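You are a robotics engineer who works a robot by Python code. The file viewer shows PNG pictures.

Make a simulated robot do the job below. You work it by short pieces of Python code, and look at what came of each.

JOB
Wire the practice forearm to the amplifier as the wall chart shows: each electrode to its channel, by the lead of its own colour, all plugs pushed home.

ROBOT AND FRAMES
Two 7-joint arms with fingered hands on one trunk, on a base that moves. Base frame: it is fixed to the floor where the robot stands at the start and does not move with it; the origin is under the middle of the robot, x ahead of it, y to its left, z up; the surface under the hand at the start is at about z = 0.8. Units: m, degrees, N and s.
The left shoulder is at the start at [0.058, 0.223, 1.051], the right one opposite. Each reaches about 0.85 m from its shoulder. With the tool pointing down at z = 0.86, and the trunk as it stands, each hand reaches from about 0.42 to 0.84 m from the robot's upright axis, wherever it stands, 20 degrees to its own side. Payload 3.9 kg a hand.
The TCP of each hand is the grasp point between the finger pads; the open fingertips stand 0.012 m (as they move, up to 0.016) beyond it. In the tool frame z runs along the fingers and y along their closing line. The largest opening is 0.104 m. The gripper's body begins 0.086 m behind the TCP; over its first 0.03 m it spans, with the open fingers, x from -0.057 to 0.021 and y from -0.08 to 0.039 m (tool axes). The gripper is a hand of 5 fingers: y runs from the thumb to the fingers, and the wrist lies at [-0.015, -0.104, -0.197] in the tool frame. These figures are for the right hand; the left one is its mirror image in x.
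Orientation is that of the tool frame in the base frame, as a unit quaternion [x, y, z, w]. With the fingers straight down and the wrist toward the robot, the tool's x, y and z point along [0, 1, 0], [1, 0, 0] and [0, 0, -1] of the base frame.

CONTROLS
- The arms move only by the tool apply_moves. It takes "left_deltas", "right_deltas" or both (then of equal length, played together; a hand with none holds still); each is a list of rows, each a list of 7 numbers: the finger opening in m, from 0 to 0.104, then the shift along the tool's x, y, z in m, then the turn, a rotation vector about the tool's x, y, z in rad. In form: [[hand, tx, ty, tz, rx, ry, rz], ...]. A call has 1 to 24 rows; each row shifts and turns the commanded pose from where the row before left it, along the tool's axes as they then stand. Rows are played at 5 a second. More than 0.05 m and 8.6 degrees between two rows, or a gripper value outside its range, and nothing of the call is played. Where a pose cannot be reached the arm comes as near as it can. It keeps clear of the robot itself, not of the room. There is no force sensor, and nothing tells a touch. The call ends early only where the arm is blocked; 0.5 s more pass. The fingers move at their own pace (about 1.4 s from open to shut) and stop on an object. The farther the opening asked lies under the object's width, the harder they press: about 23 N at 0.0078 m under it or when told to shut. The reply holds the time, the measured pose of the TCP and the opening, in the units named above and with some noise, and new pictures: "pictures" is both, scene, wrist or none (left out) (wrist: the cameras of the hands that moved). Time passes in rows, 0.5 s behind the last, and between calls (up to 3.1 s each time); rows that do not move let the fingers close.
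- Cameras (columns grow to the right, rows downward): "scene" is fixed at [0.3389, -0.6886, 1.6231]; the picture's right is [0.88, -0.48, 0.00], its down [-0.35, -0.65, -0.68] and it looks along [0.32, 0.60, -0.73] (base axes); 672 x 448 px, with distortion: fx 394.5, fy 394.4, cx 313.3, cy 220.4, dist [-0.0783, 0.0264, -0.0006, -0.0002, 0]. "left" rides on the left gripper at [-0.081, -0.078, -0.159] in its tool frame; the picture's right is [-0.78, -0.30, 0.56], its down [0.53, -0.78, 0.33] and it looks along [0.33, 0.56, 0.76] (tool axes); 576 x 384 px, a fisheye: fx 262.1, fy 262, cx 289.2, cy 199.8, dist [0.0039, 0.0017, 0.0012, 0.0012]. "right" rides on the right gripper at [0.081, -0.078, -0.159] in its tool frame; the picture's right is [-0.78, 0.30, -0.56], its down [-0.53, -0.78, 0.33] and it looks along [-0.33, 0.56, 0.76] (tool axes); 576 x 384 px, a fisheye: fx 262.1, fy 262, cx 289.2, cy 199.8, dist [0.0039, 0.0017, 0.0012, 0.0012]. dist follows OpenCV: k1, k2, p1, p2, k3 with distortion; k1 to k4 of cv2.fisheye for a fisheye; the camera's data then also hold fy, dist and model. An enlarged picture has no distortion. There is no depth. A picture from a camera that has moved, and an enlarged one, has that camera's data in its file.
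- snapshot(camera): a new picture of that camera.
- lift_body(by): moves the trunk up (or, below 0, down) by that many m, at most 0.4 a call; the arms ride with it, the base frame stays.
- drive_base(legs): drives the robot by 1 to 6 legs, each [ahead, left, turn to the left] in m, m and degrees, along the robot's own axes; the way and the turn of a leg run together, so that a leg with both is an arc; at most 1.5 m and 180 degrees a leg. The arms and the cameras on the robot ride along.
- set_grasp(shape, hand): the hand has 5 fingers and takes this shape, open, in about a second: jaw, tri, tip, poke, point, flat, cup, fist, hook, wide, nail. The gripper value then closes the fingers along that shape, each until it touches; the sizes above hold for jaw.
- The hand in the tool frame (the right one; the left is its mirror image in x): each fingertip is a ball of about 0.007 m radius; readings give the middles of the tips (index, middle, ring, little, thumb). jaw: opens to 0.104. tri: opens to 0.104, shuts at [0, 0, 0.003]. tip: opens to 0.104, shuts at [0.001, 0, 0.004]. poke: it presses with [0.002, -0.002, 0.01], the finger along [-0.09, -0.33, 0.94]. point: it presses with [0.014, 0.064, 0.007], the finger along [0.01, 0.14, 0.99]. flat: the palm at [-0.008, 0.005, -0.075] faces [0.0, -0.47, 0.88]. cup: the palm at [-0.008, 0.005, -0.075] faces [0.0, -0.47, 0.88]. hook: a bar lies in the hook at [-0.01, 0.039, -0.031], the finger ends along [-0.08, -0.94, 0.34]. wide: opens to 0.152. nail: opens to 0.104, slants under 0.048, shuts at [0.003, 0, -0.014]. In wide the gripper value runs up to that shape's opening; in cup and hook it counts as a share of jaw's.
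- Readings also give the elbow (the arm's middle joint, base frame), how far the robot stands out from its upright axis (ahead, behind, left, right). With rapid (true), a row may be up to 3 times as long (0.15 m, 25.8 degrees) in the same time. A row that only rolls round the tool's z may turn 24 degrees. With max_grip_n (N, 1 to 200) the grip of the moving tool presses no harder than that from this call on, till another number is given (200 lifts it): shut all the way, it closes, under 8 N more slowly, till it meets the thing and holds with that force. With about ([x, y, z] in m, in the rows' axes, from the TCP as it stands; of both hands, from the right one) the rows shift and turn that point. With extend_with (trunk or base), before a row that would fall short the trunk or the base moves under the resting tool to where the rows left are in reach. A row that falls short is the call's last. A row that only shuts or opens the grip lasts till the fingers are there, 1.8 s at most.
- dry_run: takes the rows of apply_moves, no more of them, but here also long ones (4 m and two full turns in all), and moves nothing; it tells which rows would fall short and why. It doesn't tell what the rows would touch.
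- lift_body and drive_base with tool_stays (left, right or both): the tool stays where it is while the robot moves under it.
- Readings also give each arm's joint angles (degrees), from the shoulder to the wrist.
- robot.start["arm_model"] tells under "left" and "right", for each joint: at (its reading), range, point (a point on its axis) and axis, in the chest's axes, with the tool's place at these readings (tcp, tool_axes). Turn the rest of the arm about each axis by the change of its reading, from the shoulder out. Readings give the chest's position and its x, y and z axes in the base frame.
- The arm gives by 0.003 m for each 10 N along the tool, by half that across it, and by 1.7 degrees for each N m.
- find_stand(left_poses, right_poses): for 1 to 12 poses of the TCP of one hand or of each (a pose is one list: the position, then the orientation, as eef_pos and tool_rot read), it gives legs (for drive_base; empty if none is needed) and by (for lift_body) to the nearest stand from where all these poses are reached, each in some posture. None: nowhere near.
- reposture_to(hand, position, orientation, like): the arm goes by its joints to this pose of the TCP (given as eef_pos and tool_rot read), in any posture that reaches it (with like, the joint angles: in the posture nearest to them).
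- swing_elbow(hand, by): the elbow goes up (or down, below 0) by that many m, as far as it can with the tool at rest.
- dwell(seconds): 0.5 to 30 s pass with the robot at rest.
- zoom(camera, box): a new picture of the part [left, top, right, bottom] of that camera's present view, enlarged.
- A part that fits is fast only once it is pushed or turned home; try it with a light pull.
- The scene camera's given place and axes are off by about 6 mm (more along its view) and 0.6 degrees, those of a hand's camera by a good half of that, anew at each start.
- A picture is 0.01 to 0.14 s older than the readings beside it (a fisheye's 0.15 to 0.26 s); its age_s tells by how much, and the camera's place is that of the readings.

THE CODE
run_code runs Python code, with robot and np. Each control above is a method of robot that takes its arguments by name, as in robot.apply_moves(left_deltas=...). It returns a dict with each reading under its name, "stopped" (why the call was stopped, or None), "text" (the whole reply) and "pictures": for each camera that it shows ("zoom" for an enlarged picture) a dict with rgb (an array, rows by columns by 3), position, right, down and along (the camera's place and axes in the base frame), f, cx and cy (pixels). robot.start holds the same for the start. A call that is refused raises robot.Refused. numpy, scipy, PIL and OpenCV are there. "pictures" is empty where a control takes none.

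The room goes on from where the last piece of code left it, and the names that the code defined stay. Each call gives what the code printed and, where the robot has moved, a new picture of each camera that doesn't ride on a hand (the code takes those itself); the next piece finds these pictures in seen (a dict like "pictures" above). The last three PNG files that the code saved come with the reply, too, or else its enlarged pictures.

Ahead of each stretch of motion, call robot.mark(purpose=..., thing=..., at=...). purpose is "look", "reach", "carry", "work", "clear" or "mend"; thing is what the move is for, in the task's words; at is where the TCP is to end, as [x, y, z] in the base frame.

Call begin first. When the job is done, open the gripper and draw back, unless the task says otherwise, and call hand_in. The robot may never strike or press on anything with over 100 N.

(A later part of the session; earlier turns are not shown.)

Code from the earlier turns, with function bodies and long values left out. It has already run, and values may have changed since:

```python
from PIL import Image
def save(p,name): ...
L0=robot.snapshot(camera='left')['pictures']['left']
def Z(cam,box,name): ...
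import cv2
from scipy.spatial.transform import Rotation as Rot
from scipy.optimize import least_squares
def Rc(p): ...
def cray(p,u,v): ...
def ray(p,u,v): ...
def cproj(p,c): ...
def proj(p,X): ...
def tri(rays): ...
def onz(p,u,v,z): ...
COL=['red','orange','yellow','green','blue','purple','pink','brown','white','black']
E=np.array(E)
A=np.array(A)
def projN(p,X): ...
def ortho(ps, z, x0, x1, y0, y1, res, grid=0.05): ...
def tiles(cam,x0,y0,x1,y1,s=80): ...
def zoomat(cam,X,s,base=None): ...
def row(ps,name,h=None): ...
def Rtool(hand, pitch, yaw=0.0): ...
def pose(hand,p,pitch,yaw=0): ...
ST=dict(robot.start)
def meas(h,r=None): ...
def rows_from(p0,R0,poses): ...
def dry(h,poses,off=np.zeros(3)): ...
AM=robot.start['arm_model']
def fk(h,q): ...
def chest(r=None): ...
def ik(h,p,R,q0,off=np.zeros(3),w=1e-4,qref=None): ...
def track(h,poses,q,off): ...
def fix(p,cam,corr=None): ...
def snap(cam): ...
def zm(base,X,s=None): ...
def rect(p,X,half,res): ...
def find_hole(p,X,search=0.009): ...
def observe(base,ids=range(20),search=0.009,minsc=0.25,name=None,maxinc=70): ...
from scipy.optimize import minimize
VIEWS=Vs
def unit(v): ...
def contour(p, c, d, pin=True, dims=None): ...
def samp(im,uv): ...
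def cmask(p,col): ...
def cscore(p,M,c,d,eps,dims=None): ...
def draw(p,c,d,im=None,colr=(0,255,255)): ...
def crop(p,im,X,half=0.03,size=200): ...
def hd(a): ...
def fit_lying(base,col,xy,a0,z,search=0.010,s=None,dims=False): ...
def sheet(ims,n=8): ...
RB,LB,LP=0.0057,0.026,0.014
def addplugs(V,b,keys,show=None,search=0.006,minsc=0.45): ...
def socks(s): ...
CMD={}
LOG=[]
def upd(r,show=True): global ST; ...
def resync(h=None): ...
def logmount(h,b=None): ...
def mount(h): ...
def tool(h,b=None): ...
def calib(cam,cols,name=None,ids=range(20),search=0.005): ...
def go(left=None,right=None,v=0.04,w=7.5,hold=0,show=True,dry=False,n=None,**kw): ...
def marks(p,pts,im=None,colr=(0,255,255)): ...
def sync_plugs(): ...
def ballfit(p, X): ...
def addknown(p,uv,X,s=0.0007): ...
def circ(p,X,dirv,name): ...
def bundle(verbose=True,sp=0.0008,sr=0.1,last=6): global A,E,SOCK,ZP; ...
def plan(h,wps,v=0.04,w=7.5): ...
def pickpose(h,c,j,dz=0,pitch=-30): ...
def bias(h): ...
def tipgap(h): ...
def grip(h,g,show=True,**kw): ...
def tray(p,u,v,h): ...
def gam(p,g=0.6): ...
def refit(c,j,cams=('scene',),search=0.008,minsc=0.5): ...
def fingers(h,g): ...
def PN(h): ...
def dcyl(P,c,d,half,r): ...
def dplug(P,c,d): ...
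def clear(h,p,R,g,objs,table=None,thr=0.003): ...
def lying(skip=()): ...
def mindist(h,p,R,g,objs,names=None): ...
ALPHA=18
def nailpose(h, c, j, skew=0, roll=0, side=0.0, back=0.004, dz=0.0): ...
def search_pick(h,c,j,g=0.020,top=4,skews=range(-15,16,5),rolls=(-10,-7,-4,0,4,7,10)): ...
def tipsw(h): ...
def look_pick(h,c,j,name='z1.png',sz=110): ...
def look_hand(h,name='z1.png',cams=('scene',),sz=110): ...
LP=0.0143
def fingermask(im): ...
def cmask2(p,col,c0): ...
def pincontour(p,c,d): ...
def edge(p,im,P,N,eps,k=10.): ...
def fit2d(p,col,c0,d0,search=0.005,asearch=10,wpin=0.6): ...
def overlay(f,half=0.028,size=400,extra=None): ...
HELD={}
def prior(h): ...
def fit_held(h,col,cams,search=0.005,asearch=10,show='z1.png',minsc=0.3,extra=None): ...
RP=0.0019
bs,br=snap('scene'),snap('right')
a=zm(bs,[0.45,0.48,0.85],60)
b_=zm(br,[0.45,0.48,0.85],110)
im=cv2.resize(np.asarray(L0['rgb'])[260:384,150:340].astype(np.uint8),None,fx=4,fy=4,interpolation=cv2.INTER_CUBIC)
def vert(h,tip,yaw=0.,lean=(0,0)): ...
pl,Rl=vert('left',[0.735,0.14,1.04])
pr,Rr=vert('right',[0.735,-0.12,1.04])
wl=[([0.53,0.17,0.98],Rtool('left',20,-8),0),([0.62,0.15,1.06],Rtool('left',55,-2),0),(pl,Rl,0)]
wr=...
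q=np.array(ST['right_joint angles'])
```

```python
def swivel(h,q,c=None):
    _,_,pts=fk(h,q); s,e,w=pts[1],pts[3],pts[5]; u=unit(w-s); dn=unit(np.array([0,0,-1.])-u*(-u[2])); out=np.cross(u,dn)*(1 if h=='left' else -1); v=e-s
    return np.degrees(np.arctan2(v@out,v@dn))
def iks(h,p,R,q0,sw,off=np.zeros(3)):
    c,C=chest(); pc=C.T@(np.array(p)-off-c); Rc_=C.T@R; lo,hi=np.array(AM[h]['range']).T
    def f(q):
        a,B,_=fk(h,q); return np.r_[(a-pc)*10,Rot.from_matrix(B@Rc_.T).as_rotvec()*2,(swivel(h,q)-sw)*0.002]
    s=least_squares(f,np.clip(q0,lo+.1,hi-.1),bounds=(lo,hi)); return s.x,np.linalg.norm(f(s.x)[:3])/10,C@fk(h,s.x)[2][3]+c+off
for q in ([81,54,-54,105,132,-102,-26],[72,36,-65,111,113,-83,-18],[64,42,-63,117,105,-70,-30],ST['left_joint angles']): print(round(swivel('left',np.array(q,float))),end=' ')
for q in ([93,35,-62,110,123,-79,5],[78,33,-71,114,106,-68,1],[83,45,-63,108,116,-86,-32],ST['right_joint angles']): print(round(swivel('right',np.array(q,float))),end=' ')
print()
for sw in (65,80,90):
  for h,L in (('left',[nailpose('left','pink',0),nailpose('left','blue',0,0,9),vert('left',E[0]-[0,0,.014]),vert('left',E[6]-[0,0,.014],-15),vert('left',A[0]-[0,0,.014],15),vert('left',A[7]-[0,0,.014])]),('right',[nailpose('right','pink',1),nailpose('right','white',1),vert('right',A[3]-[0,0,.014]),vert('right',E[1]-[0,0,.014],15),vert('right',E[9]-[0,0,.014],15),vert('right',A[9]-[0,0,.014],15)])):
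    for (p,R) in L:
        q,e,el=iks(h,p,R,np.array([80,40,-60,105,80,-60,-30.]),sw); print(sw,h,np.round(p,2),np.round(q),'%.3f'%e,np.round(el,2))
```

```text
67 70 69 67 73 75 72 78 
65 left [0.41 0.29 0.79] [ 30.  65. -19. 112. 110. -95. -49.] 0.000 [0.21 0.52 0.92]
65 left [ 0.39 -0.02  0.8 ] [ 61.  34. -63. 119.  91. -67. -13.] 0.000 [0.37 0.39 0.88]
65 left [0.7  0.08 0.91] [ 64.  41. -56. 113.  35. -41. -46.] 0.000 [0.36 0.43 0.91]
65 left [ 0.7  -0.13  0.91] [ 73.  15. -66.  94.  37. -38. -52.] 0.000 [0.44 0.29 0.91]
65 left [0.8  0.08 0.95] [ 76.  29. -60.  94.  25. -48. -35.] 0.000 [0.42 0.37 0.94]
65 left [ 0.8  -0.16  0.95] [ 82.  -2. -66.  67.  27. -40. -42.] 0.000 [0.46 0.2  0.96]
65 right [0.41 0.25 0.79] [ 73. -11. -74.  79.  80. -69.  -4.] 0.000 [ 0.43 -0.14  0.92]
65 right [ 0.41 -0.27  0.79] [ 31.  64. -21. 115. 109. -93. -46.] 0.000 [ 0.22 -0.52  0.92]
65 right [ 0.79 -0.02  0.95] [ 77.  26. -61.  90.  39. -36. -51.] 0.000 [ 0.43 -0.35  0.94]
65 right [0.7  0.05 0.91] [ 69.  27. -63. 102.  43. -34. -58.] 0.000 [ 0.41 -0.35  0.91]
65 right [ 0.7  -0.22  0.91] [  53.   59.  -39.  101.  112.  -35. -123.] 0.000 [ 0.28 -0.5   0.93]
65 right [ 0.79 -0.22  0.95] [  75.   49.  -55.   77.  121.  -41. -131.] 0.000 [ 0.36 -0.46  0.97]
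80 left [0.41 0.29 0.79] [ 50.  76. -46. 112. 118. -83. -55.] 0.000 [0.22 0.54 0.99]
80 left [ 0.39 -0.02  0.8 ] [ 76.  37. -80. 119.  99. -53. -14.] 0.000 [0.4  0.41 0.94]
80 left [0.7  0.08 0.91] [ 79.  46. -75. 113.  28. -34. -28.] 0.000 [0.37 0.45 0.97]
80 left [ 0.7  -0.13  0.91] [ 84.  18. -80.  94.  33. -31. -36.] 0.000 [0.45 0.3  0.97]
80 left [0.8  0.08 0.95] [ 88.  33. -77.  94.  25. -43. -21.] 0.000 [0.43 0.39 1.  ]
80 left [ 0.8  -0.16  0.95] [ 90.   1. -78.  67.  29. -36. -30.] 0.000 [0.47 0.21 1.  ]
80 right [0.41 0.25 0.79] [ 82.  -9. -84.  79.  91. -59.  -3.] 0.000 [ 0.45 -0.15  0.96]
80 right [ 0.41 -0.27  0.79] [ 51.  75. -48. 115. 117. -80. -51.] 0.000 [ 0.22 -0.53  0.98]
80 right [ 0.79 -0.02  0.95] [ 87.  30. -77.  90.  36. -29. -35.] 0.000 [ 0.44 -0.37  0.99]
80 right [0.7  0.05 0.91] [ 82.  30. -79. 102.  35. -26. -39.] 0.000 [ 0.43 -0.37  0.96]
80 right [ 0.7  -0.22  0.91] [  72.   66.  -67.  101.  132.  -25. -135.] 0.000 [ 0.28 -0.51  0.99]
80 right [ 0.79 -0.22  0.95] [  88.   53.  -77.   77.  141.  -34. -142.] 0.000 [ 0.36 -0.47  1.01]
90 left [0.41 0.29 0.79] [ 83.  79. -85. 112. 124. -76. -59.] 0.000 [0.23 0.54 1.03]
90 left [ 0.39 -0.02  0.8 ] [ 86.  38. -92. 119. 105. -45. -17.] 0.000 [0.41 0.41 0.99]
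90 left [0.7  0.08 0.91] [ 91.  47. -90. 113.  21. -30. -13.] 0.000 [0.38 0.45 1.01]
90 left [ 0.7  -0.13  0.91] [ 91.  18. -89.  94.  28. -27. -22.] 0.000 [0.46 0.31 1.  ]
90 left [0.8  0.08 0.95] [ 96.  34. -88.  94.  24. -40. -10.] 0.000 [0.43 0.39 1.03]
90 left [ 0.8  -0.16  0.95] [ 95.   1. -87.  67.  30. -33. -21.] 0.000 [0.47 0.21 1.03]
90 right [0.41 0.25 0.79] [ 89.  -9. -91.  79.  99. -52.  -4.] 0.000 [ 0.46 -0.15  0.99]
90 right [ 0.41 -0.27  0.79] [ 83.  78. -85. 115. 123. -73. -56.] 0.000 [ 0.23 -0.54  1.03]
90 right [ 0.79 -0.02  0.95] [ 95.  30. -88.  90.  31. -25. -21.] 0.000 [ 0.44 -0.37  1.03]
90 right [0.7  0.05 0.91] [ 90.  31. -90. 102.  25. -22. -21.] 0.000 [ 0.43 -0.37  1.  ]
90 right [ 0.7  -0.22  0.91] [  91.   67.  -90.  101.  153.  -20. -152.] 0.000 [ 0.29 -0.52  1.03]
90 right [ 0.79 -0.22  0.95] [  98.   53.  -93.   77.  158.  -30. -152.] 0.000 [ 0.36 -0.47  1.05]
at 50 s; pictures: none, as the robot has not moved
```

```python
robot.mark(purpose='carry',thing='red lead',at=list(pl))
go(left=wl,right=wr,v=0.035,w=6)
print(swivel('left',np.array(ST['left_joint angles'])),swivel('right',np.array(ST['right_joint angles'])))
bl,br,bs=snap('left'),snap('right'),snap('scene')
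row([bl,br],'z2.png'); row([zm(bs,[0.72,0,0.98],150)],'z3.png')
```

```text
left p [0.746  0.136  1.0707] gap 0.0059 elbow z 1.00 q [ 84  42 -48 101  66 -51 -64] | err mm [-1.1 -1.4  1.8] deg [-0.1  0.  -0.3]
right p [ 0.7438 -0.1214  1.0696] gap 0.0050 elbow z 1.01 q [ 88  44 -57 103  63 -45 -57] | err mm [ 0.3 -1.8 -1.1] deg [0.  0.3 0.2]
59.58074520399427 66.5713403751569
at 55 s; pictures: scene, z2.png, z3.png
```

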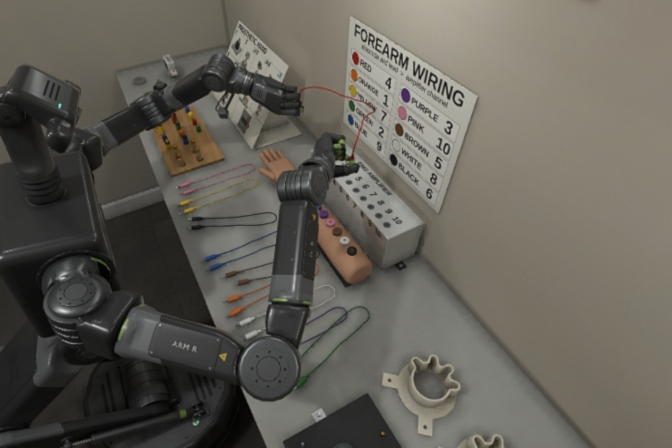

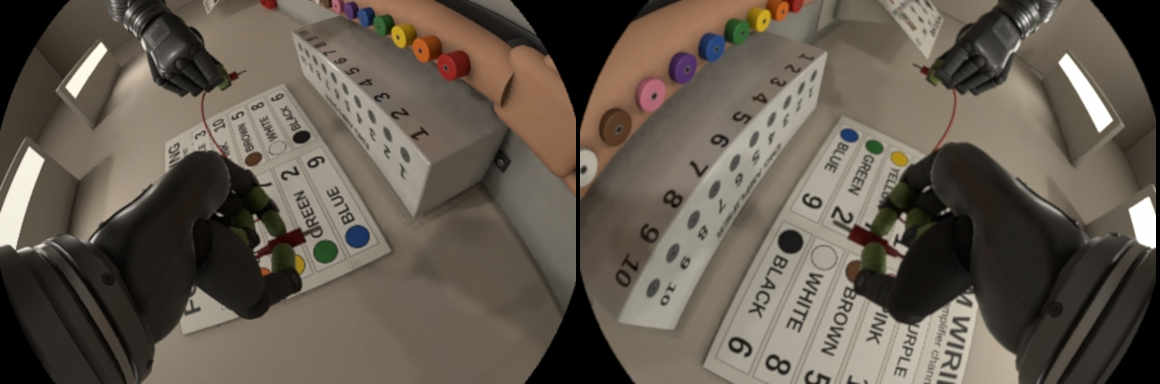

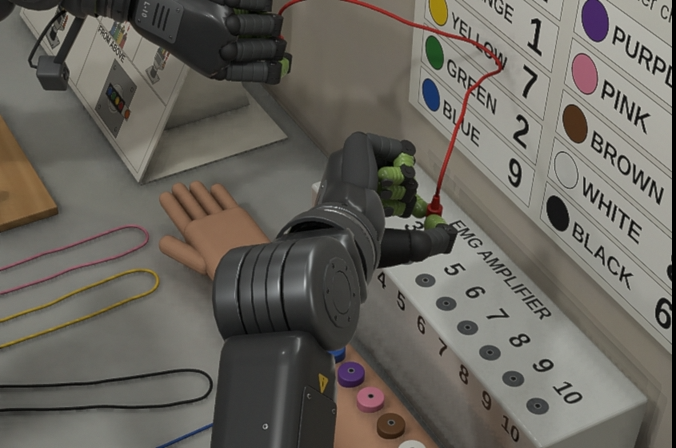

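```python
def observe(base,ids=range(20),search=0.009,minsc=0.25,name=None,maxinc=78):
    LM=np.vstack([E,A]); obs={}; th=[]
    W,H=(672,448) if base['cam']=='scene' else (576,384)
    for i in ids:
        u,v=proj(base,LM[i]); d=base['position']-LM[i]
        if not(12<u<W-12 and 12<v<H-12) or np.degrees(np.arccos(d[2]/np.linalg.norm(d)))>maxinc: continue
        if base['cam']!='scene' and (-d/np.linalg.norm(d))@base['along']<0.55: continue
        p=zm(base,LM[i],40 if base['cam']=='scene' else 56); X,s,im,c=find_hole(p,LM[i],search)
        im=im.copy(); cv2.circle(im,c,30,(0,255,0) if s>minsc else (255,0,0),1); im=cv2.resize(im,(128,128)); cv2.putText(im,'%d %.2f'%(i,s),(2,12),0,0.4,(0,255,255),1); th.append(im)
        if s>minsc:
            d=Rc(p).T@(X-p['position']); obs[i]=d/np.linalg.norm(d)
    V=dict(cam=base['cam'],raw=base['raw'],obs=obs)
    if th:
        while len(th)%10: th.append(np.zeros_like(th[0]))
        V['im']=np.vstack([np.hstack(th[k:k+10]) for k in range(0,len(th),10)])
    return V
Vl=observe(bl,search=0.008,minsc=0.55); Vr=observe(br,search=0.008,minsc=0.55)
Image.fromarray(np.vstack([Vl['im'],Vr['im']])).save('z3.png')
VIEWS+= [Vl,Vr]; bundle(last=4)
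fs=fit_held('right','red',['left','scene']); fs=fit_held('left','red',['right'],show='z2.png')
```

```text
scene [-0.43  0.02 -0.08] [-6.5 -2.8  0. ] sd [0.04 0.06 0.06] [1.1 0.8 1.4]
left [ 0.13 -0.23  0.02] [ 3.1  0.8 -3.2] sd [0.06 0.07 0.06] [0.4 0.5 0.6]
right [-0.23 -0.15 -0.25] [-1.5  2.9  7. ] sd [0.07 0.07 0.07] [0.4 0.5 0.6]
sock [0.689  0.0838 0.8918 0.783  0.0838 0.9298 0.0008 0.0339] sd mm [0.5 0.4 0.6 0.6 0.5 0.6 1.1 0.1] ZP 0.8076 0.0007
known [[0.6, -0.3, -0.3], [0.7, 1.3, 0.7], [-0.3, -0.2, 0.1]]
7 left 13 res mm 0.07 max 0.15 [ 0.01 -0.02 -0.02] [-0.1  0.2 -1. ]
8 right 2 res mm 0.06 max 0.07 [-0.03 -0.02  0.01] [-0.4  0.4 -0.3]
9 left 9 res mm 0.04 max 0.10 [-0.09 -0.01  0.03] [-0.1  0.1  0.9]
10 right 17 res mm 0.05 max 0.11 [ 0.01 -0.02  0.04] [-0.4  0.5  0.3]
right centre [ 6.4 -0.9 -7.9] alpha 17.9 skew 3.8 miss mm [0.1, 0.6] scores [1.13, 1.16, 0.26]
left centre [-4.8 -1.5 -7.9] alpha 18.7 skew 1.1 miss mm [0.1, 0.6] scores [0.94, 1.17]
at 55 s; pictures: z3.png, z1.png, z2.png
```

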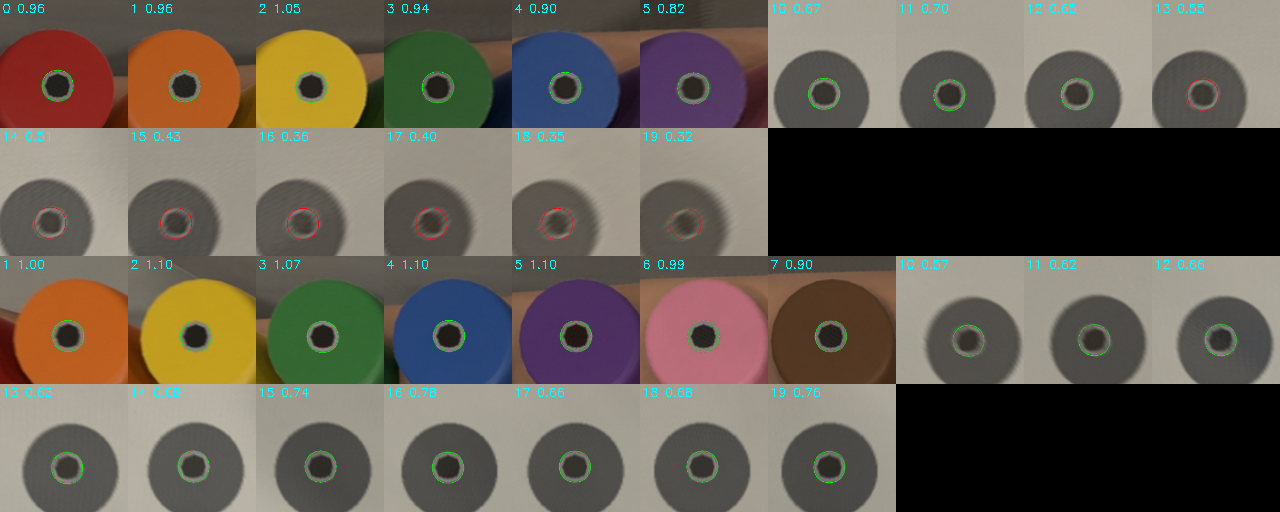

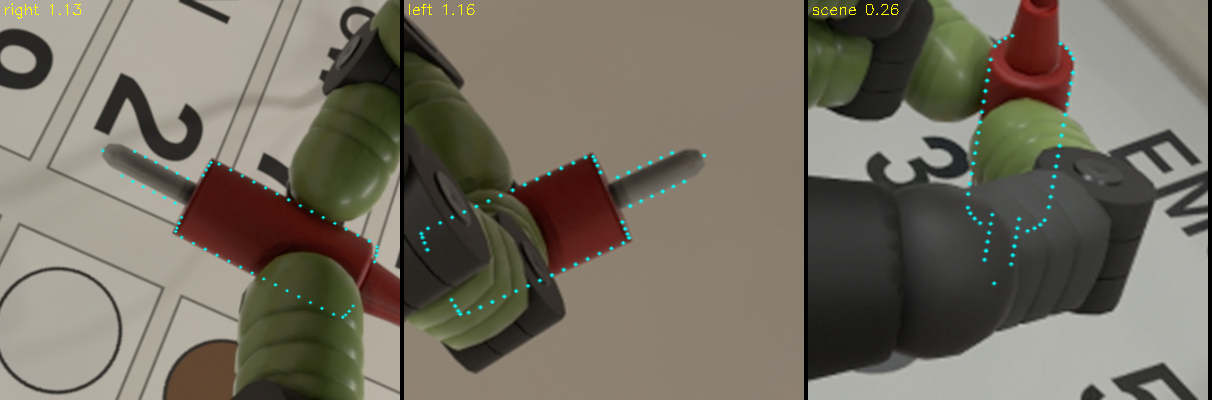

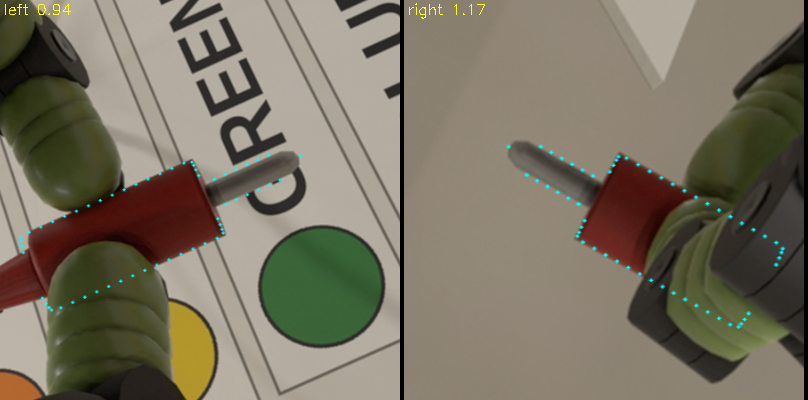

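```python
robot.mark(purpose='carry',thing='red lead, plug to the red electrode',at=list(vert('left',E[0])[0]))
r=upd(robot.swing_elbow(hand='left',by=0.08)); print(swivel('left',np.array(ST['left_joint angles'])))
bL=bias('left'); bR=bias('right'); print(bL,bR)
pl,Rl=vert('left',E[0]+[0,0,0.008]); pr,Rr=vert('right',[0.755,-0.085,0.975])
wl=[(pl+[0.005,0.01,0.05],Rl,0),(pl,Rl,0,0.02)]; wr=[(pr,Rr,0)]
go(left=wl,right=wr,dry=True); go(left=wl,right=wr,v=0.03)
print(swivel('left',np.array(ST['left_joint angles'])))
fs=fit_held('left','red',['right','scene'],extra=[E[0]])
row([snap('left'),snap('right')],'z2.png')
```

```text
left p [0.7458 0.1361 1.0711] gap 0.0059 elbow z 1.08 q [106  50 -79 101  72 -35 -54] | err mm [-1.3 -1.3  2.2] deg [-0.1  0.1 -0.1]
right p [ 0.7436 -0.1221  1.0704] gap 0.0050 elbow z 1.01 q [ 89  44 -57 103  63 -45 -57] | err mm [ 0.1 -2.5 -0.3] deg [0.  0.1 0.2]
81.886351946093
[-0.0026  0.      0.0022] [ 0.0003 -0.0008  0.0005]
6 rows; ['every row is in reach']
left p [0.698  0.0829 0.9305] gap 0.0059 elbow z 0.98 q [ 82  48 -75 116  29 -35 -26] | err mm [0.  0.7 1.4] deg [ 0.1 -0.  -0.1]
right p [ 0.7664 -0.0843  1.0047] gap 0.0050 elbow z 0.98 q [ 84  38 -61 100  52 -42 -55] | err mm [ 1.9 -0.4 -1.2] deg [-0.1  0.2  0.2]
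80.32255441642424
left centre [-4.8 -1.5 -7.9] alpha 16.8 skew 1.0 miss mm [0.1, 0.7] scores [1.01, 0.78, 0.24]
at 59 s; pictures: scene, z1.png, z2.png
```

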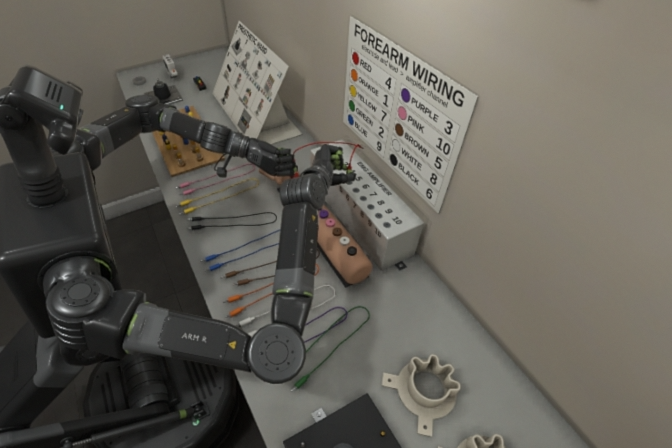

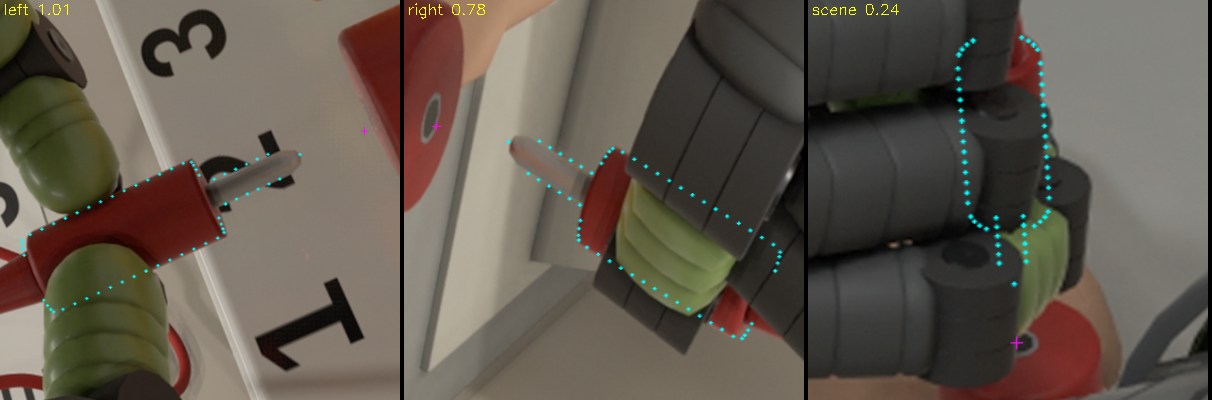

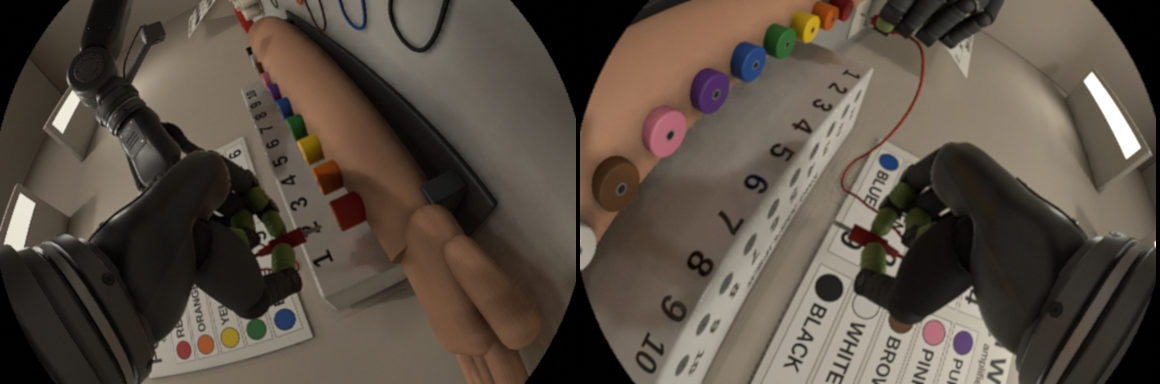

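```python
def vaxes(p,X):
    v=unit(X-p['position']); r=unit(np.cross(v,[0,0,1.])); u=np.cross(r,v); return v,r,u
def side(p,X,im=None,w=0.02,lo=0.012,hi=0.032,res=0.0001):
    v,r,u=vaxes(p,X); a=np.arange(-w,w,res); b=np.arange(hi,-lo,-res)
    P=X+np.tile(a,len(b))[:,None]*r+np.repeat(b,len(a))[:,None]*u
    uv=projN(p,P).astype(np.float32).reshape(len(b),len(a),2)
    return cv2.remap(gam(p,0.8) if im is None else im,uv[...,0],uv[...,1],cv2.INTER_CUBIC)
def sidepx(p,X,Q,w=0.02,hi=0.032,res=0.0001):
    v,r,u=vaxes(p,X); o=p['position']; q=Q-o; q=o+q*((X-o)@v)/(q@v)-X; return int(round((q@r+w)/res)),int(round((hi-q@u)/res))
def fit_socket(p,i,search=0.004):
    # returns the shift (along picture right and up, at the socket's distance) of where the socket is seen
    X=np.vstack([E,A])[i]; v,r,u=vaxes(p,X); el=np.degrees(np.arcsin(-v[2])); im=cv2.GaussianBlur(np.asarray(p['rgb']).astype(np.float32),(0,0),0.7); G=np.log(im.mean(2)+15)
    if i<10 and el<9:
        P=[];N=[]; vh=unit([v[0],v[1],0])
        for z in (-0.002,-0.003,-0.004,-0.005,-0.006):
            for s in (1,-1): P.append(X+s*0.0115*r+[0,0,z]);N.append(s*r)
        for t in np.linspace(-0.009,0.009,8):
            P.append(X+t*r+np.sign(el)*np.sqrt(0.0108**2-t*t)*vh+[0,0,-0.0004]);N.append(u)
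        P=np.array(P);N=np.array(N)
        def sc(x): return edge(p,im,P+(x[0]*r+x[1]*u)/1e3,N,0.0004,18.).mean()
    else:
        R_=0.0125 if i>=10 else 0.0055; g=np.arange(-R_,R_,0.00035); xx,yy=np.meshgrid(g,g); rr=np.hypot(xx,yy); m=rr<R_; rr=rr[m]
        P=X+np.c_[xx[m],yy[m],np.zeros(m.sum())]
        if i>=10: T=np.where(rr>0.0091,0,np.where(rr>0.0029,-0.75,np.where(rr>0.0022,-0.3,-1.4)))
        else:
            base=dict(black=-0.9,brown=-0.6,purple=-0.5,blue=-0.4,green=-0.45,red=-0.4,orange=-0.1,yellow=0.15,pink=0.1,white=0.45)[COL[i]]
            T=np.where(rr>0.0029,base,np.where(rr>0.0022,0,-1.1))
        T=T-T.mean(); T/=np.linalg.norm(T)
        def sc(x):
            I=samp(G,projN(p,P+(x[0]*r+x[1]*u)/1e3)); I=I-I.mean(); return I@T/(np.linalg.norm(I)+0.03*np.sqrt(len(I)))
    g=np.arange(-search,search+1e-9,0.0004)*1e3
    b=max((sc([a,c]),a,c) for a in g for c in g); x=np.array(b[1:])
    rs=minimize(lambda x:-sc(x),x,method='Nelder-Mead',options=dict(initial_simplex=np.vstack([x,x+np.eye(2)*0.25]),xatol=0.02,fatol=1e-4))
    return rs.x/1e3,-rs.fun,el
def align(h,col,i,cams=None,name='z1.png',search=0.003,man=None,asearch=6):
    # offset of the pin's tip from the hole, from the same pictures of both
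    X=np.vstack([E,A])[i]; o='left' if h=='right' else 'right'; cams=cams or [h,o]
    b=snap(h); P,R=tool(h,b); ct,dt=HELD[h]; c,d=P+R@ct,R@dt; rays=[];Nn=[];ims=[]; tip0=c+(LB/2+LP)*d
    for cam in cams:
        bb=b if cam==h else snap(cam); dist=np.linalg.norm(c-bb['position']); mid=(c+X)/2+[0,0,0.002]
        z=zm(bb,mid,max(30 if cam=='scene' else 50,int(bb['f']*(np.linalg.norm(c-X)+0.036)/dist)))
        f=fit2d(z,col,c,d,search,asearch); v,r,u=vaxes(z,X); sh,s,el=fit_socket(z,i)
        if man and cam in man: sh=np.array(man[cam])/1e3
        S=sh[0]*r+sh[1]*u; rays.append((z['position']-S,unit(f['tip']-z['position']),f['s'])); Nn.append(unit(np.cross(f['c']-z['position'],f['d']))*f['s'])
        im=side(z,X,draw(z,f['c'],f['d'],gam(z,0.8))); a_=sidepx(z,X,X+S)
        for t in (-115,-22,0,22,115) if i<10 else (-91,-22,0,22,91): cv2.line(im,(a_[0]+t,a_[1]+6),(a_[0]+t,a_[1]+22),(255,0,255),1)
        cv2.line(im,(a_[0]-140,a_[1]),(a_[0]-125,a_[1]),(255,0,255),1); cv2.line(im,(a_[0]+140,a_[1]),(a_[0]+125,a_[1]),(255,0,255),1)
        t_=sidepx(z,X,f['tip']); cv2.putText(im,'%s plug %.2f sock %.2f el %.0f'%(cam,f['s'],s,el),(3,14),0,0.5,(255,255,0),1); ims.append(im)
        print('  %s: tip right of hole %.2f mm, up %.1f mm; socket shift %s'%(cam,(t_[0]-a_[0])/10,(a_[1]-t_[1])/10,np.round(sh*1e3,1)))
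    Am=np.eye(3)*0.01; bm=Am@tip0
    for o_,r_,s in rays: Mx=np.eye(3)-np.outer(r_,r_); Am=Am+Mx; bm=bm+Mx@o_
    tip=np.linalg.solve(Am,bm); Nn=np.array(Nn); d2=unit(np.linalg.solve(Nn.T@Nn+0.02*np.eye(3),0.02*d))
    print(h,'tip-hole mm',np.round((tip-X)*1e3,2),'lean deg',np.round(np.degrees(d2[:2]),1),'miss',[round(float(np.linalg.norm(np.cross(tip-o_,r_)))*1e3,1) for o_,r_,s in rays],'model tip',np.round((tip0-X)*1e3,1))
    if name: row(ims,name)
    return tip-X,d2
off_,d_=align('left','red',0)
```

```text
left: tip right of hole -2.20 mm, up 11.3 mm; socket shift [ 2.9 -1.6]
  right: tip right of hole -2.00 mm, up 10.8 mm; socket shift [-0.4 -0.9]
left tip-hole mm [-1.06  2.92 10.95] lean deg [-1.9  0.1] miss [0.4, 0.3] model tip [-2.4  0.5  9.8]
at 59 s; pictures: z1.png
```

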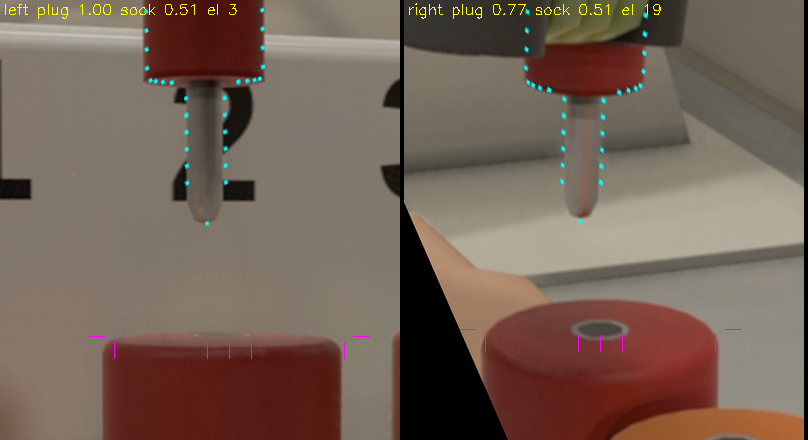

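```python
import inspect
def fit_socket(p,i,search=0.0045):
    X=np.vstack([E,A])[i]; v,r,u=vaxes(p,X); el=np.degrees(np.arcsin(-v[2])); im=cv2.GaussianBlur(np.asarray(p['rgb']).astype(np.float32),(0,0),0.7); G=np.log(im.mean(2)+15)
    if i<10 and el<9:
        P=[];N=[]; vh=unit([v[0],v[1],0]); im=cv2.GaussianBlur(im,(0,0),1.5)
        for z in (-0.002,-0.003,-0.004,-0.005,-0.006,-0.007):
            for s in (1,-1): P.append(X+s*0.012*r+[0,0,z]);N.append(s*r)
        for t in (-0.0095,-0.008,-0.0065,-0.005,0.005,0.0065,0.008,0.0095):
            P.append(X+t*r+np.sign(el)*np.sqrt(0.011**2-t*t)*vh+[0,0,-0.0004]);N.append(u)
        P=np.array(P);N=np.array(N)
        def sc(x): Q=P+(x[0]*r+x[1]*u)/1e3; return (edge(p,im,Q,N,0.0004,30.).mean()+edge(p,im,Q,N,0.0008,30.).mean())/2
    else:
        R_=0.0125 if i>=10 else 0.0055; g=np.arange(-R_,R_,0.00035); xx,yy=np.meshgrid(g,g); rr=np.hypot(xx,yy); m=rr<R_; rr=rr[m]
        P=X+np.c_[xx[m],yy[m],np.zeros(m.sum())]
        if i>=10: T=np.where(rr>0.0091,0,np.where(rr>0.0029,-0.75,np.where(rr>0.0022,-0.3,-1.4)))
        else:
            base=dict(black=-0.9,brown=-0.6,purple=-0.5,blue=-0.4,green=-0.45,red=-0.4,orange=-0.1,yellow=0.15,pink=0.1,white=0.45)[COL[i]]
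            T=np.where(rr>0.0029,base,np.where(rr>0.0022,0,-1.1))
        T=T-T.mean(); T/=np.linalg.norm(T)
        def sc(x):
            I=samp(G,projN(p,P+(x[0]*r+x[1]*u)/1e3)); I=I-I.mean(); return I@T/(np.linalg.norm(I)+0.03*np.sqrt(len(I)))
    g=np.arange(-search,search+1e-9,0.0003)*1e3
    b=max((sc([a,c]),a,c) for a in g for c in g); x=np.array(b[1:])
    rs=minimize(lambda x:-sc(x),x,method='Nelder-Mead',options=dict(initial_simplex=np.vstack([x,x+np.eye(2)*0.25]),xatol=0.02,fatol=1e-4))
    return rs.x/1e3,-rs.fun,el
def correct(h,off,d,height,turn=True,gain=1.0):
    # pose that puts the pin's tip at that height over the hole, upright
    p,R=CMD[h]; ct,dt=HELD[h]; tt=ct+(LB/2+LP)*dt; tip=p+R@tt; R2=R
    if turn:
        ax=np.cross(d,[0,0,-1.]); R2=Rot.from_rotvec(ax*gain).as_matrix()@R
    return tip-off+[0,0,height]-R2@tt,R2
off_,d_=align('left','red',0)
```

```text
left: tip right of hole -1.50 mm, up 11.6 mm; socket shift [ 2.2 -1.9]
  right: tip right of hole -2.00 mm, up 10.9 mm; socket shift [-0.4 -0.9]
left tip-hole mm [-1.29  2.18 11.25] lean deg [-1.8  0. ] miss [0.4, 0.4] model tip [-2.4  0.5  9.8]
at 59 s; pictures: z1.png
```

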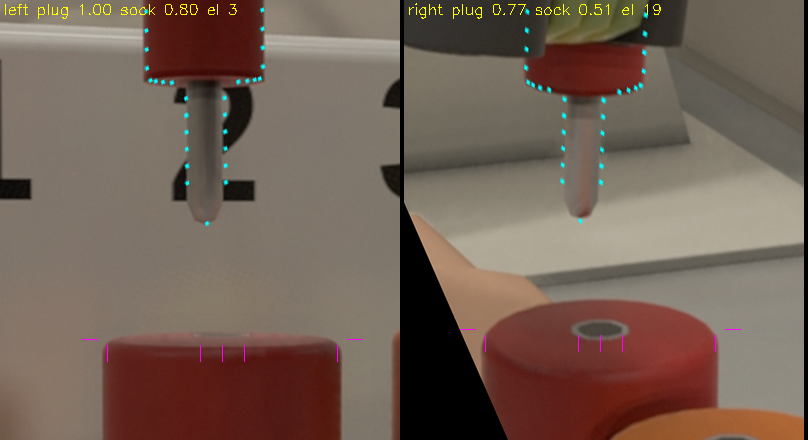

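```python
p,R=correct('left',off_,d_,0.002,gain=0.7)
go(left=[(p,R,0)],v=0.005)
off_,d_=align('left','red',0)
```

```text
left p [0.6978 0.081  0.9209] gap 0.0059 elbow z 0.97 q [ 79  47 -74 116  24 -34 -25] | err mm [-0.8  1.   0.8] deg [-0.1  0.1 -0. ]
right p [ 0.7662 -0.0846  1.0044] gap 0.0050 elbow z 0.98 q [ 84  38 -61 100  52 -42 -55] | err mm [ 1.7 -0.7 -1.5] deg [0.  0.2 0.1]
  left: tip right of hole 0.20 mm, up 0.8 mm; socket shift [ 1.4 -1.2]
  right: tip right of hole 0.10 mm, up 0.0 mm; socket shift [-0.1 -0.9]
left tip-hole mm [ 0.03 -0.44  0.52] lean deg [-0.3  0.1] miss [0.4, 0.4] model tip [ 0.2 -2.  -0.3]
at 60 s; pictures: scene, z1.png
```

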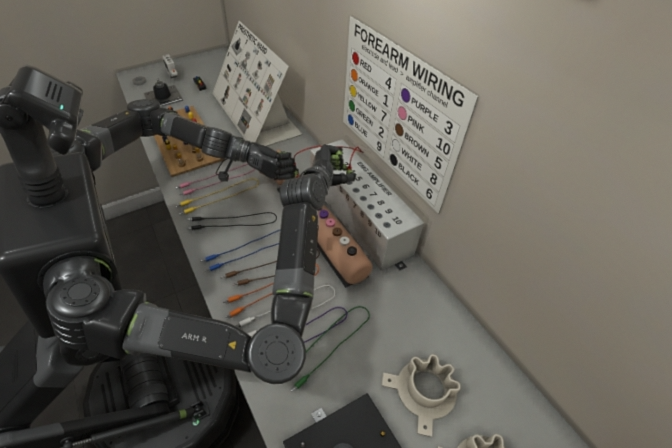

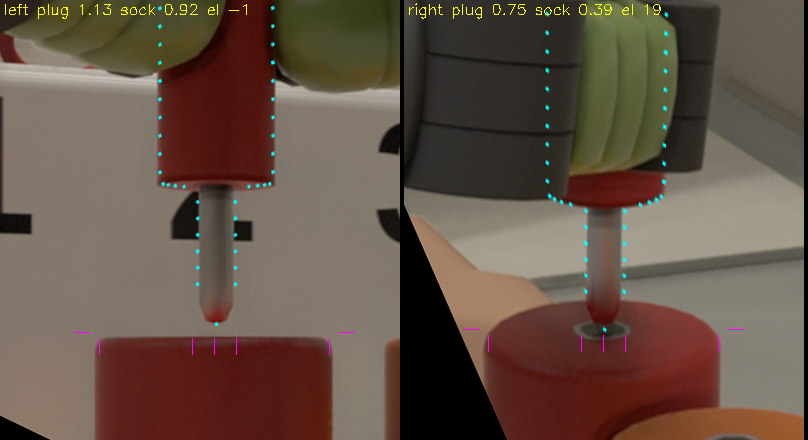

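```python
def sides(h,i,name='z1.png',cams=None,fit=None):
    X=np.vstack([E,A])[i]; o='left' if h=='right' else 'right'; ims=[]
    for cam in cams or [h,o]:
        bb=snap(cam); dist=np.linalg.norm(X-bb['position']); z=zm(bb,X+[0,0,0.014],max(30 if cam=='scene' else 50,int(bb['f']*0.075/dist))); ims.append(side(z,X,w=0.024,lo=0.008,hi=0.04,res=0.00012))
    if name: row(ims,name)
    return ims
def push(h,dz,dxy=(0,0),v=0.004,g=0.0,**kw):
    p,R=CMD[h]; return go(**{h:[(p+[dxy[0],dxy[1],-dz],R,g)]},v=v,**kw)
robot.mark(purpose='work',thing='red plug into the red electrode',at=list(CMD['left'][0]-[0,0,0.016]))
b0=bias('left'); push('left',0.009,(0,0.0003)); print(bias('left')-b0, ST['left_fingertips'][0],ST['left_fingertips'][4]); sides('left',0);
```

```text
left p [0.6962 0.0812 0.9128] gap 0.0059 elbow z 0.97 q [ 77  47 -74 115  23 -34 -25] | err mm [-2.4  0.9  1.7] deg [-0.3  0.1  0. ]
right p [ 0.7662 -0.0847  1.0044] gap 0.0050 elbow z 0.98 q [ 84  38 -61 100  52 -42 -55] | err mm [ 1.7 -0.8 -1.5] deg [0.  0.2 0.1]
[-0.0023  0.0005  0.0018] [-0.0031, 0.0081, -0.0122] [-0.0019, -0.0131, -0.0152]
at 61 s; pictures: scene, z1.png
```

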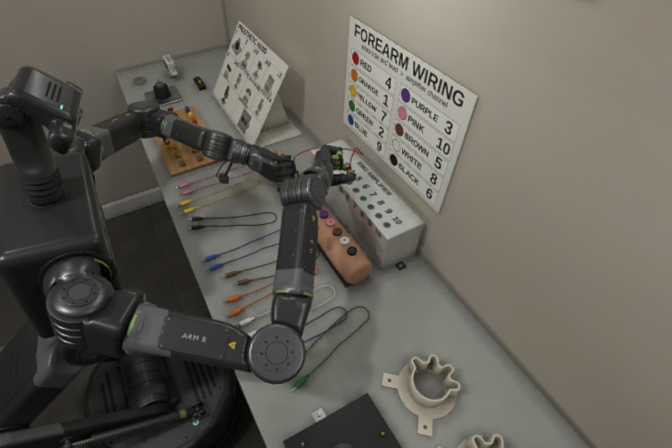

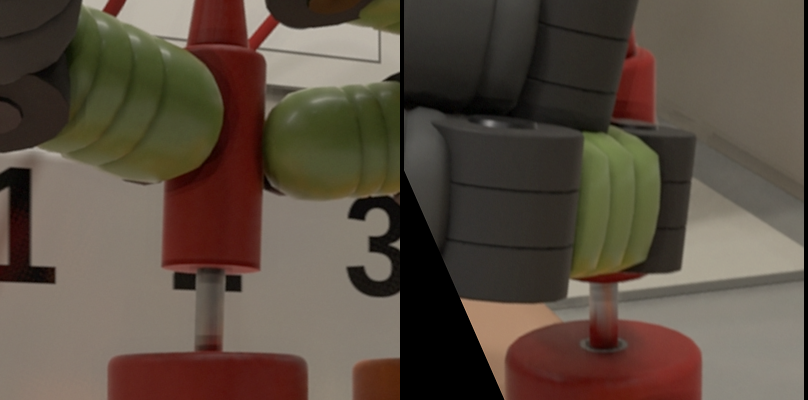

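```python
grip('left',0.0,max_grip_n=15); a=sides('left',0,None)
push('left',0.008,(0.001,0)); print(bias('left')-b0, ST['left_fingertips'][0],ST['left_fingertips'][4]); b=sides('left',0,None); row(a+b,'z1.png')
```

```text
left grip 0.0 reads 0.0057 tips 0.0077 [-0.0031, 0.0081, -0.0122] [-0.0035, -0.0137, -0.0154] t 61.3
left p [0.6972 0.0787 0.9081] gap 0.0050 elbow z 0.96 q [ 76  47 -74 115  22 -33 -25] | err mm [-2.4 -1.6  5. ] deg [-0.2 -0.2 -0.2]
right p [ 0.7646 -0.086   1.0037] gap 0.0051 elbow z 0.98 q [ 84  38 -61 100  52 -42 -55] | err mm [ 0.1 -2.1 -2.2] deg [0.  0.2 0.1]
[-0.0019 -0.0027  0.0049] [-0.0099, 0.0075, -0.0132] [-0.0018, -0.0125, -0.0145]
at 63 s; pictures: scene, z1.png
```

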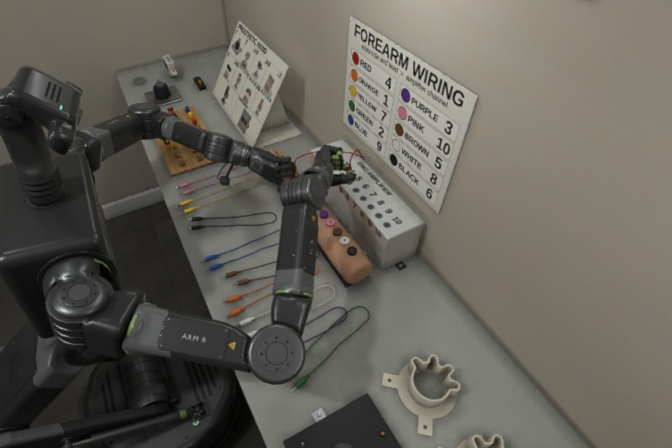

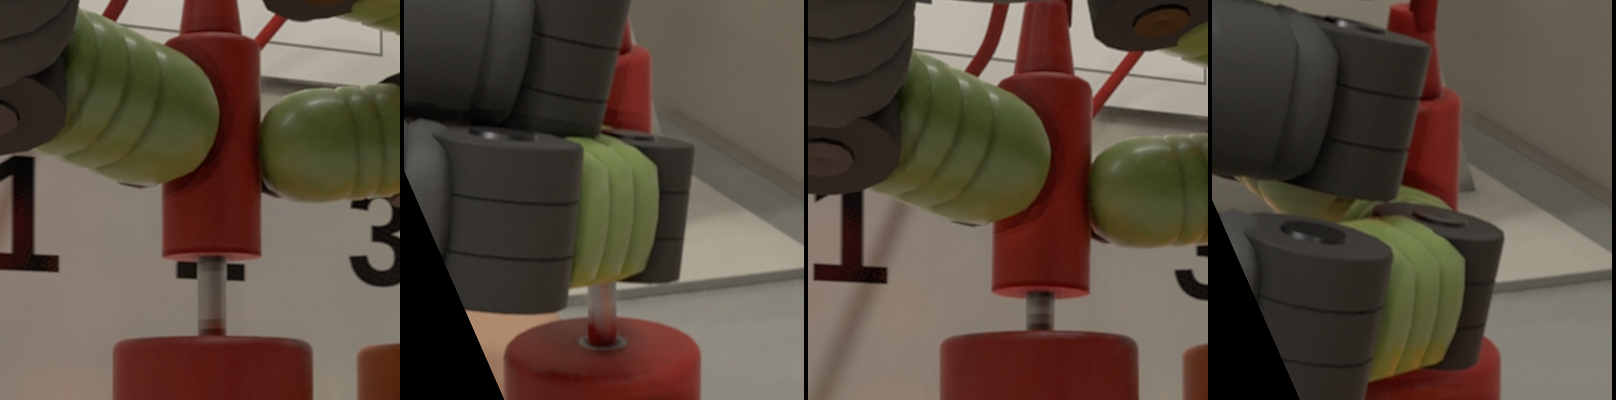

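```python
bl,br,bs=snap('left'),snap('right'),snap('scene'); X=E[0]
row([gam(zm(bl,X+[0,0,0.02],190),.75),gam(zm(br,X+[0,0,0.03],100),.75)],'z1.png'); row([gam(zm(bs,X+[-0.04,0,0.03],60),.75)]+sides('left',0,None),'z2.png'); print(ST['text'])
```

```text
time: 62.5
left_eef_pos: [0.6972, 0.0787, 0.9081]
left_tool_rot: [0.805, -0.006, 0.593, -0.005]
left_finger_gap: 0.005
left_shape: nail
left_fingertips: [[-0.0099, 0.0075, -0.0132], [0.0083, -0.0027, -0.0582], [0.0251, -0.0055, -0.0648], [0.0361, -0.0055, -0.0699], [-0.0018, -0.0125, -0.0145]]
left_joint angles: [76.3, 46.6, -73.8, 114.8, 21.7, -33.2, -24.6]
left_elbow: [0.3698, 0.4499, 0.9598]
right_eef_pos: [0.7646, -0.086, 1.0037]
right_tool_rot: [-0.02, 0.809, -0.026, 0.587]
right_finger_gap: 0.0051
right_shape: nail
right_fingertips: [[0.0037, 0.009, -0.0132], [-0.0083, -0.0034, -0.0567], [-0.0254, -0.0045, -0.064], [-0.036, -0.0068, -0.069], [0.0025, -0.0133, -0.0154]]
right_joint angles: [83.8, 38.0, -60.8, 99.8, 52.4, -41.7, -54.8]
right_elbow: [0.4104, -0.4118, 0.9823]
left joints allow a turn about the tool's z of: [220.0, -80.0]
trunk travel left (down, up): [-0.175, 0.216]
robot x, y, heading: [0.0905, 0.003, -0.1]
stands out: [0.673, 0.424, 0.518, 0.489]
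chest position: [0.1094, -0.0003, 1.0562]
chest axes: [[0.9854, -0.0001, -0.1703], [0.0002, 1.0, 0.0004], [0.1703, -0.0004, 0.9854]]
at 63 s; pictures: z1.png, z2.png
```

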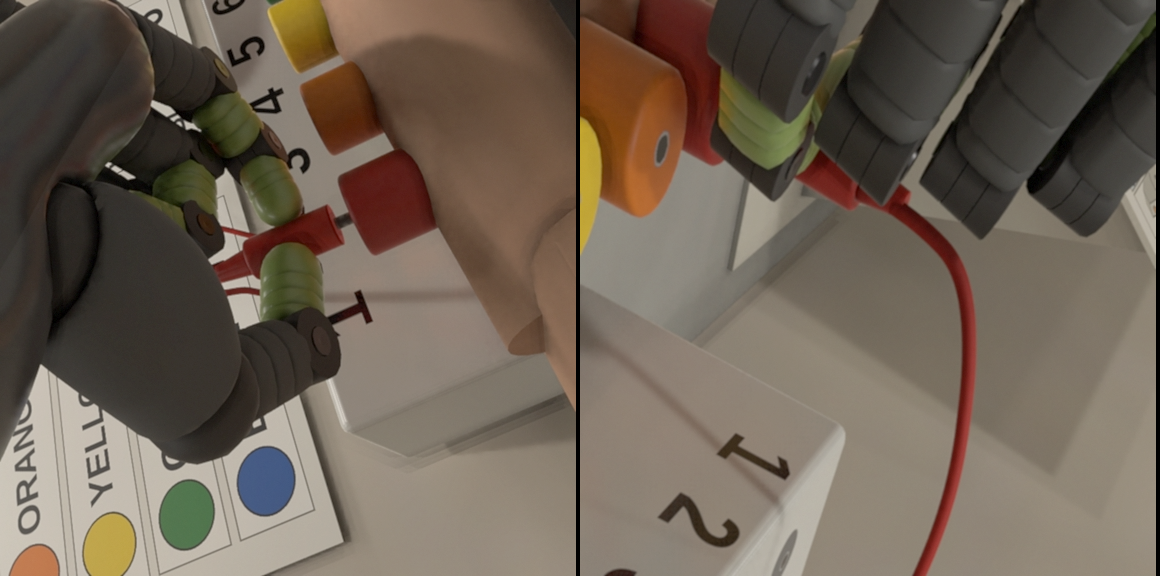

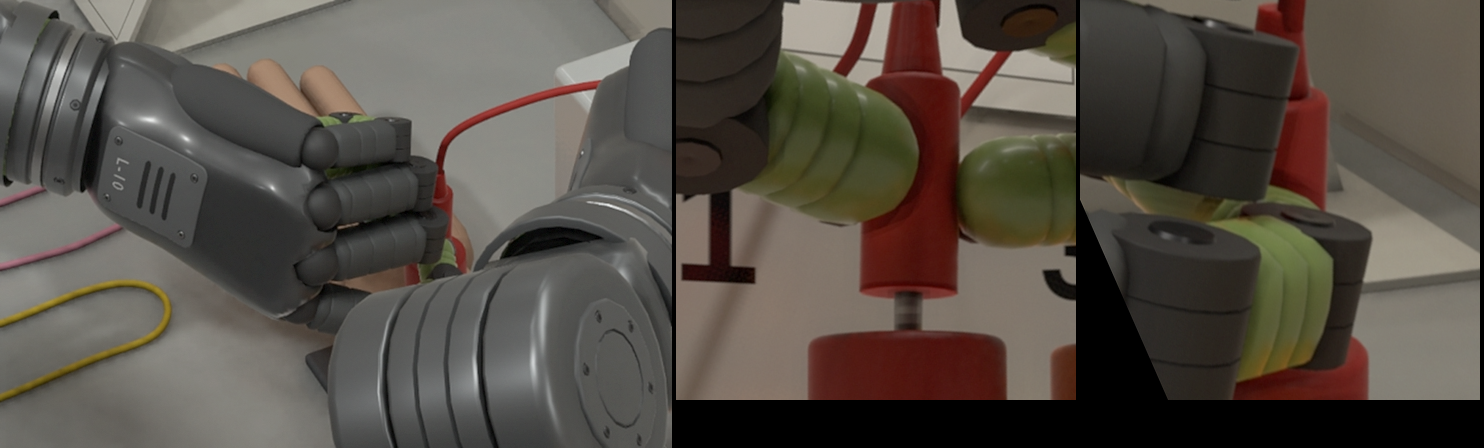

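```python
push('left',0.0055,v=0.003); print(bias('left')-b0, ST['left_fingertips'][0],ST['left_fingertips'][4]); b=sides('left',0,'z1.png',['left','right','scene'])
```

```text
left p [0.697  0.0804 0.9021] gap 0.0045 elbow z 0.96 q [ 76  47 -74 114  21 -33 -25] | err mm [-2.6  0.1  4.5] deg [-0.1 -0.2 -0. ]
right p [ 0.7652 -0.0845  1.0042] gap 0.0050 elbow z 0.98 q [ 84  38 -61 100  52 -42 -55] | err mm [ 0.7 -0.6 -1.7] deg [0.  0.2 0.1]
[-0.0026 -0.0003  0.003 ] [-0.0041, 0.0094, -0.0129] [-0.0025, -0.0124, -0.0151]
at 64 s; pictures: scene, z1.png
```

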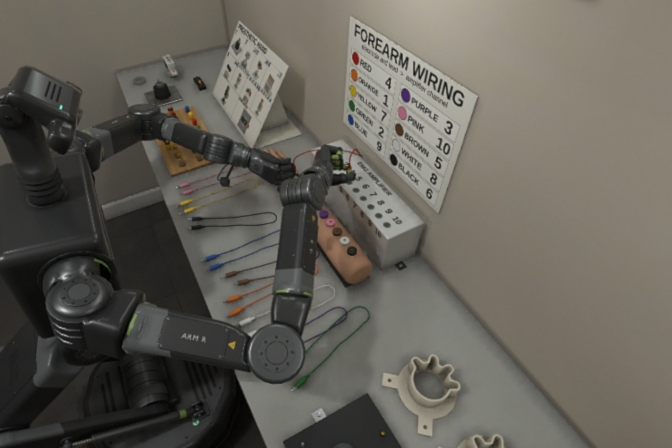

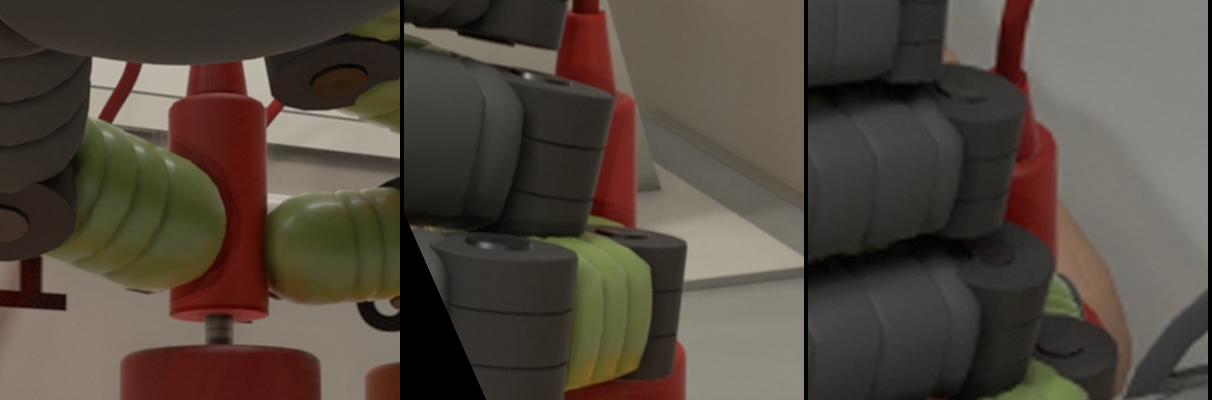

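```python
p0,R0_=CMD['left']
go(left=[(p0+[0,0,0.004],R0_,0.018,0.004),(p0+[0,0,0.0285],R0_,0.018,0.008)],hold=1)
print(bias('left')-b0, ST['left_fingertips'][0],ST['left_fingertips'][4]); b=sides('left',0,'z1.png',['left','right','scene'])
print(np.round((tipsw('left')-E[0])*1e3,1))
```

```text
left p [0.6994 0.0801 0.9273] gap 0.0179 elbow z 0.97 q [ 80  47 -74 115  26 -35 -26] | err mm [-0.2 -0.2  1.2] deg [-0.   0.1 -0.1]
right p [ 0.7656 -0.0847  1.0041] gap 0.0050 elbow z 0.98 q [ 84  38 -61 100  52 -42 -55] | err mm [ 1.1 -0.8 -1.8] deg [0.  0.2 0.1]
[-0.0021 -0.0009  0.0013] [-0.0029, 0.0154, -0.0147] [-0.0019, -0.0165, -0.0147]
[[ -6.4 -19.5  37.9]
 [ -6.1  12.4  39.3]]
at 66 s; pictures: scene, z1.png
```

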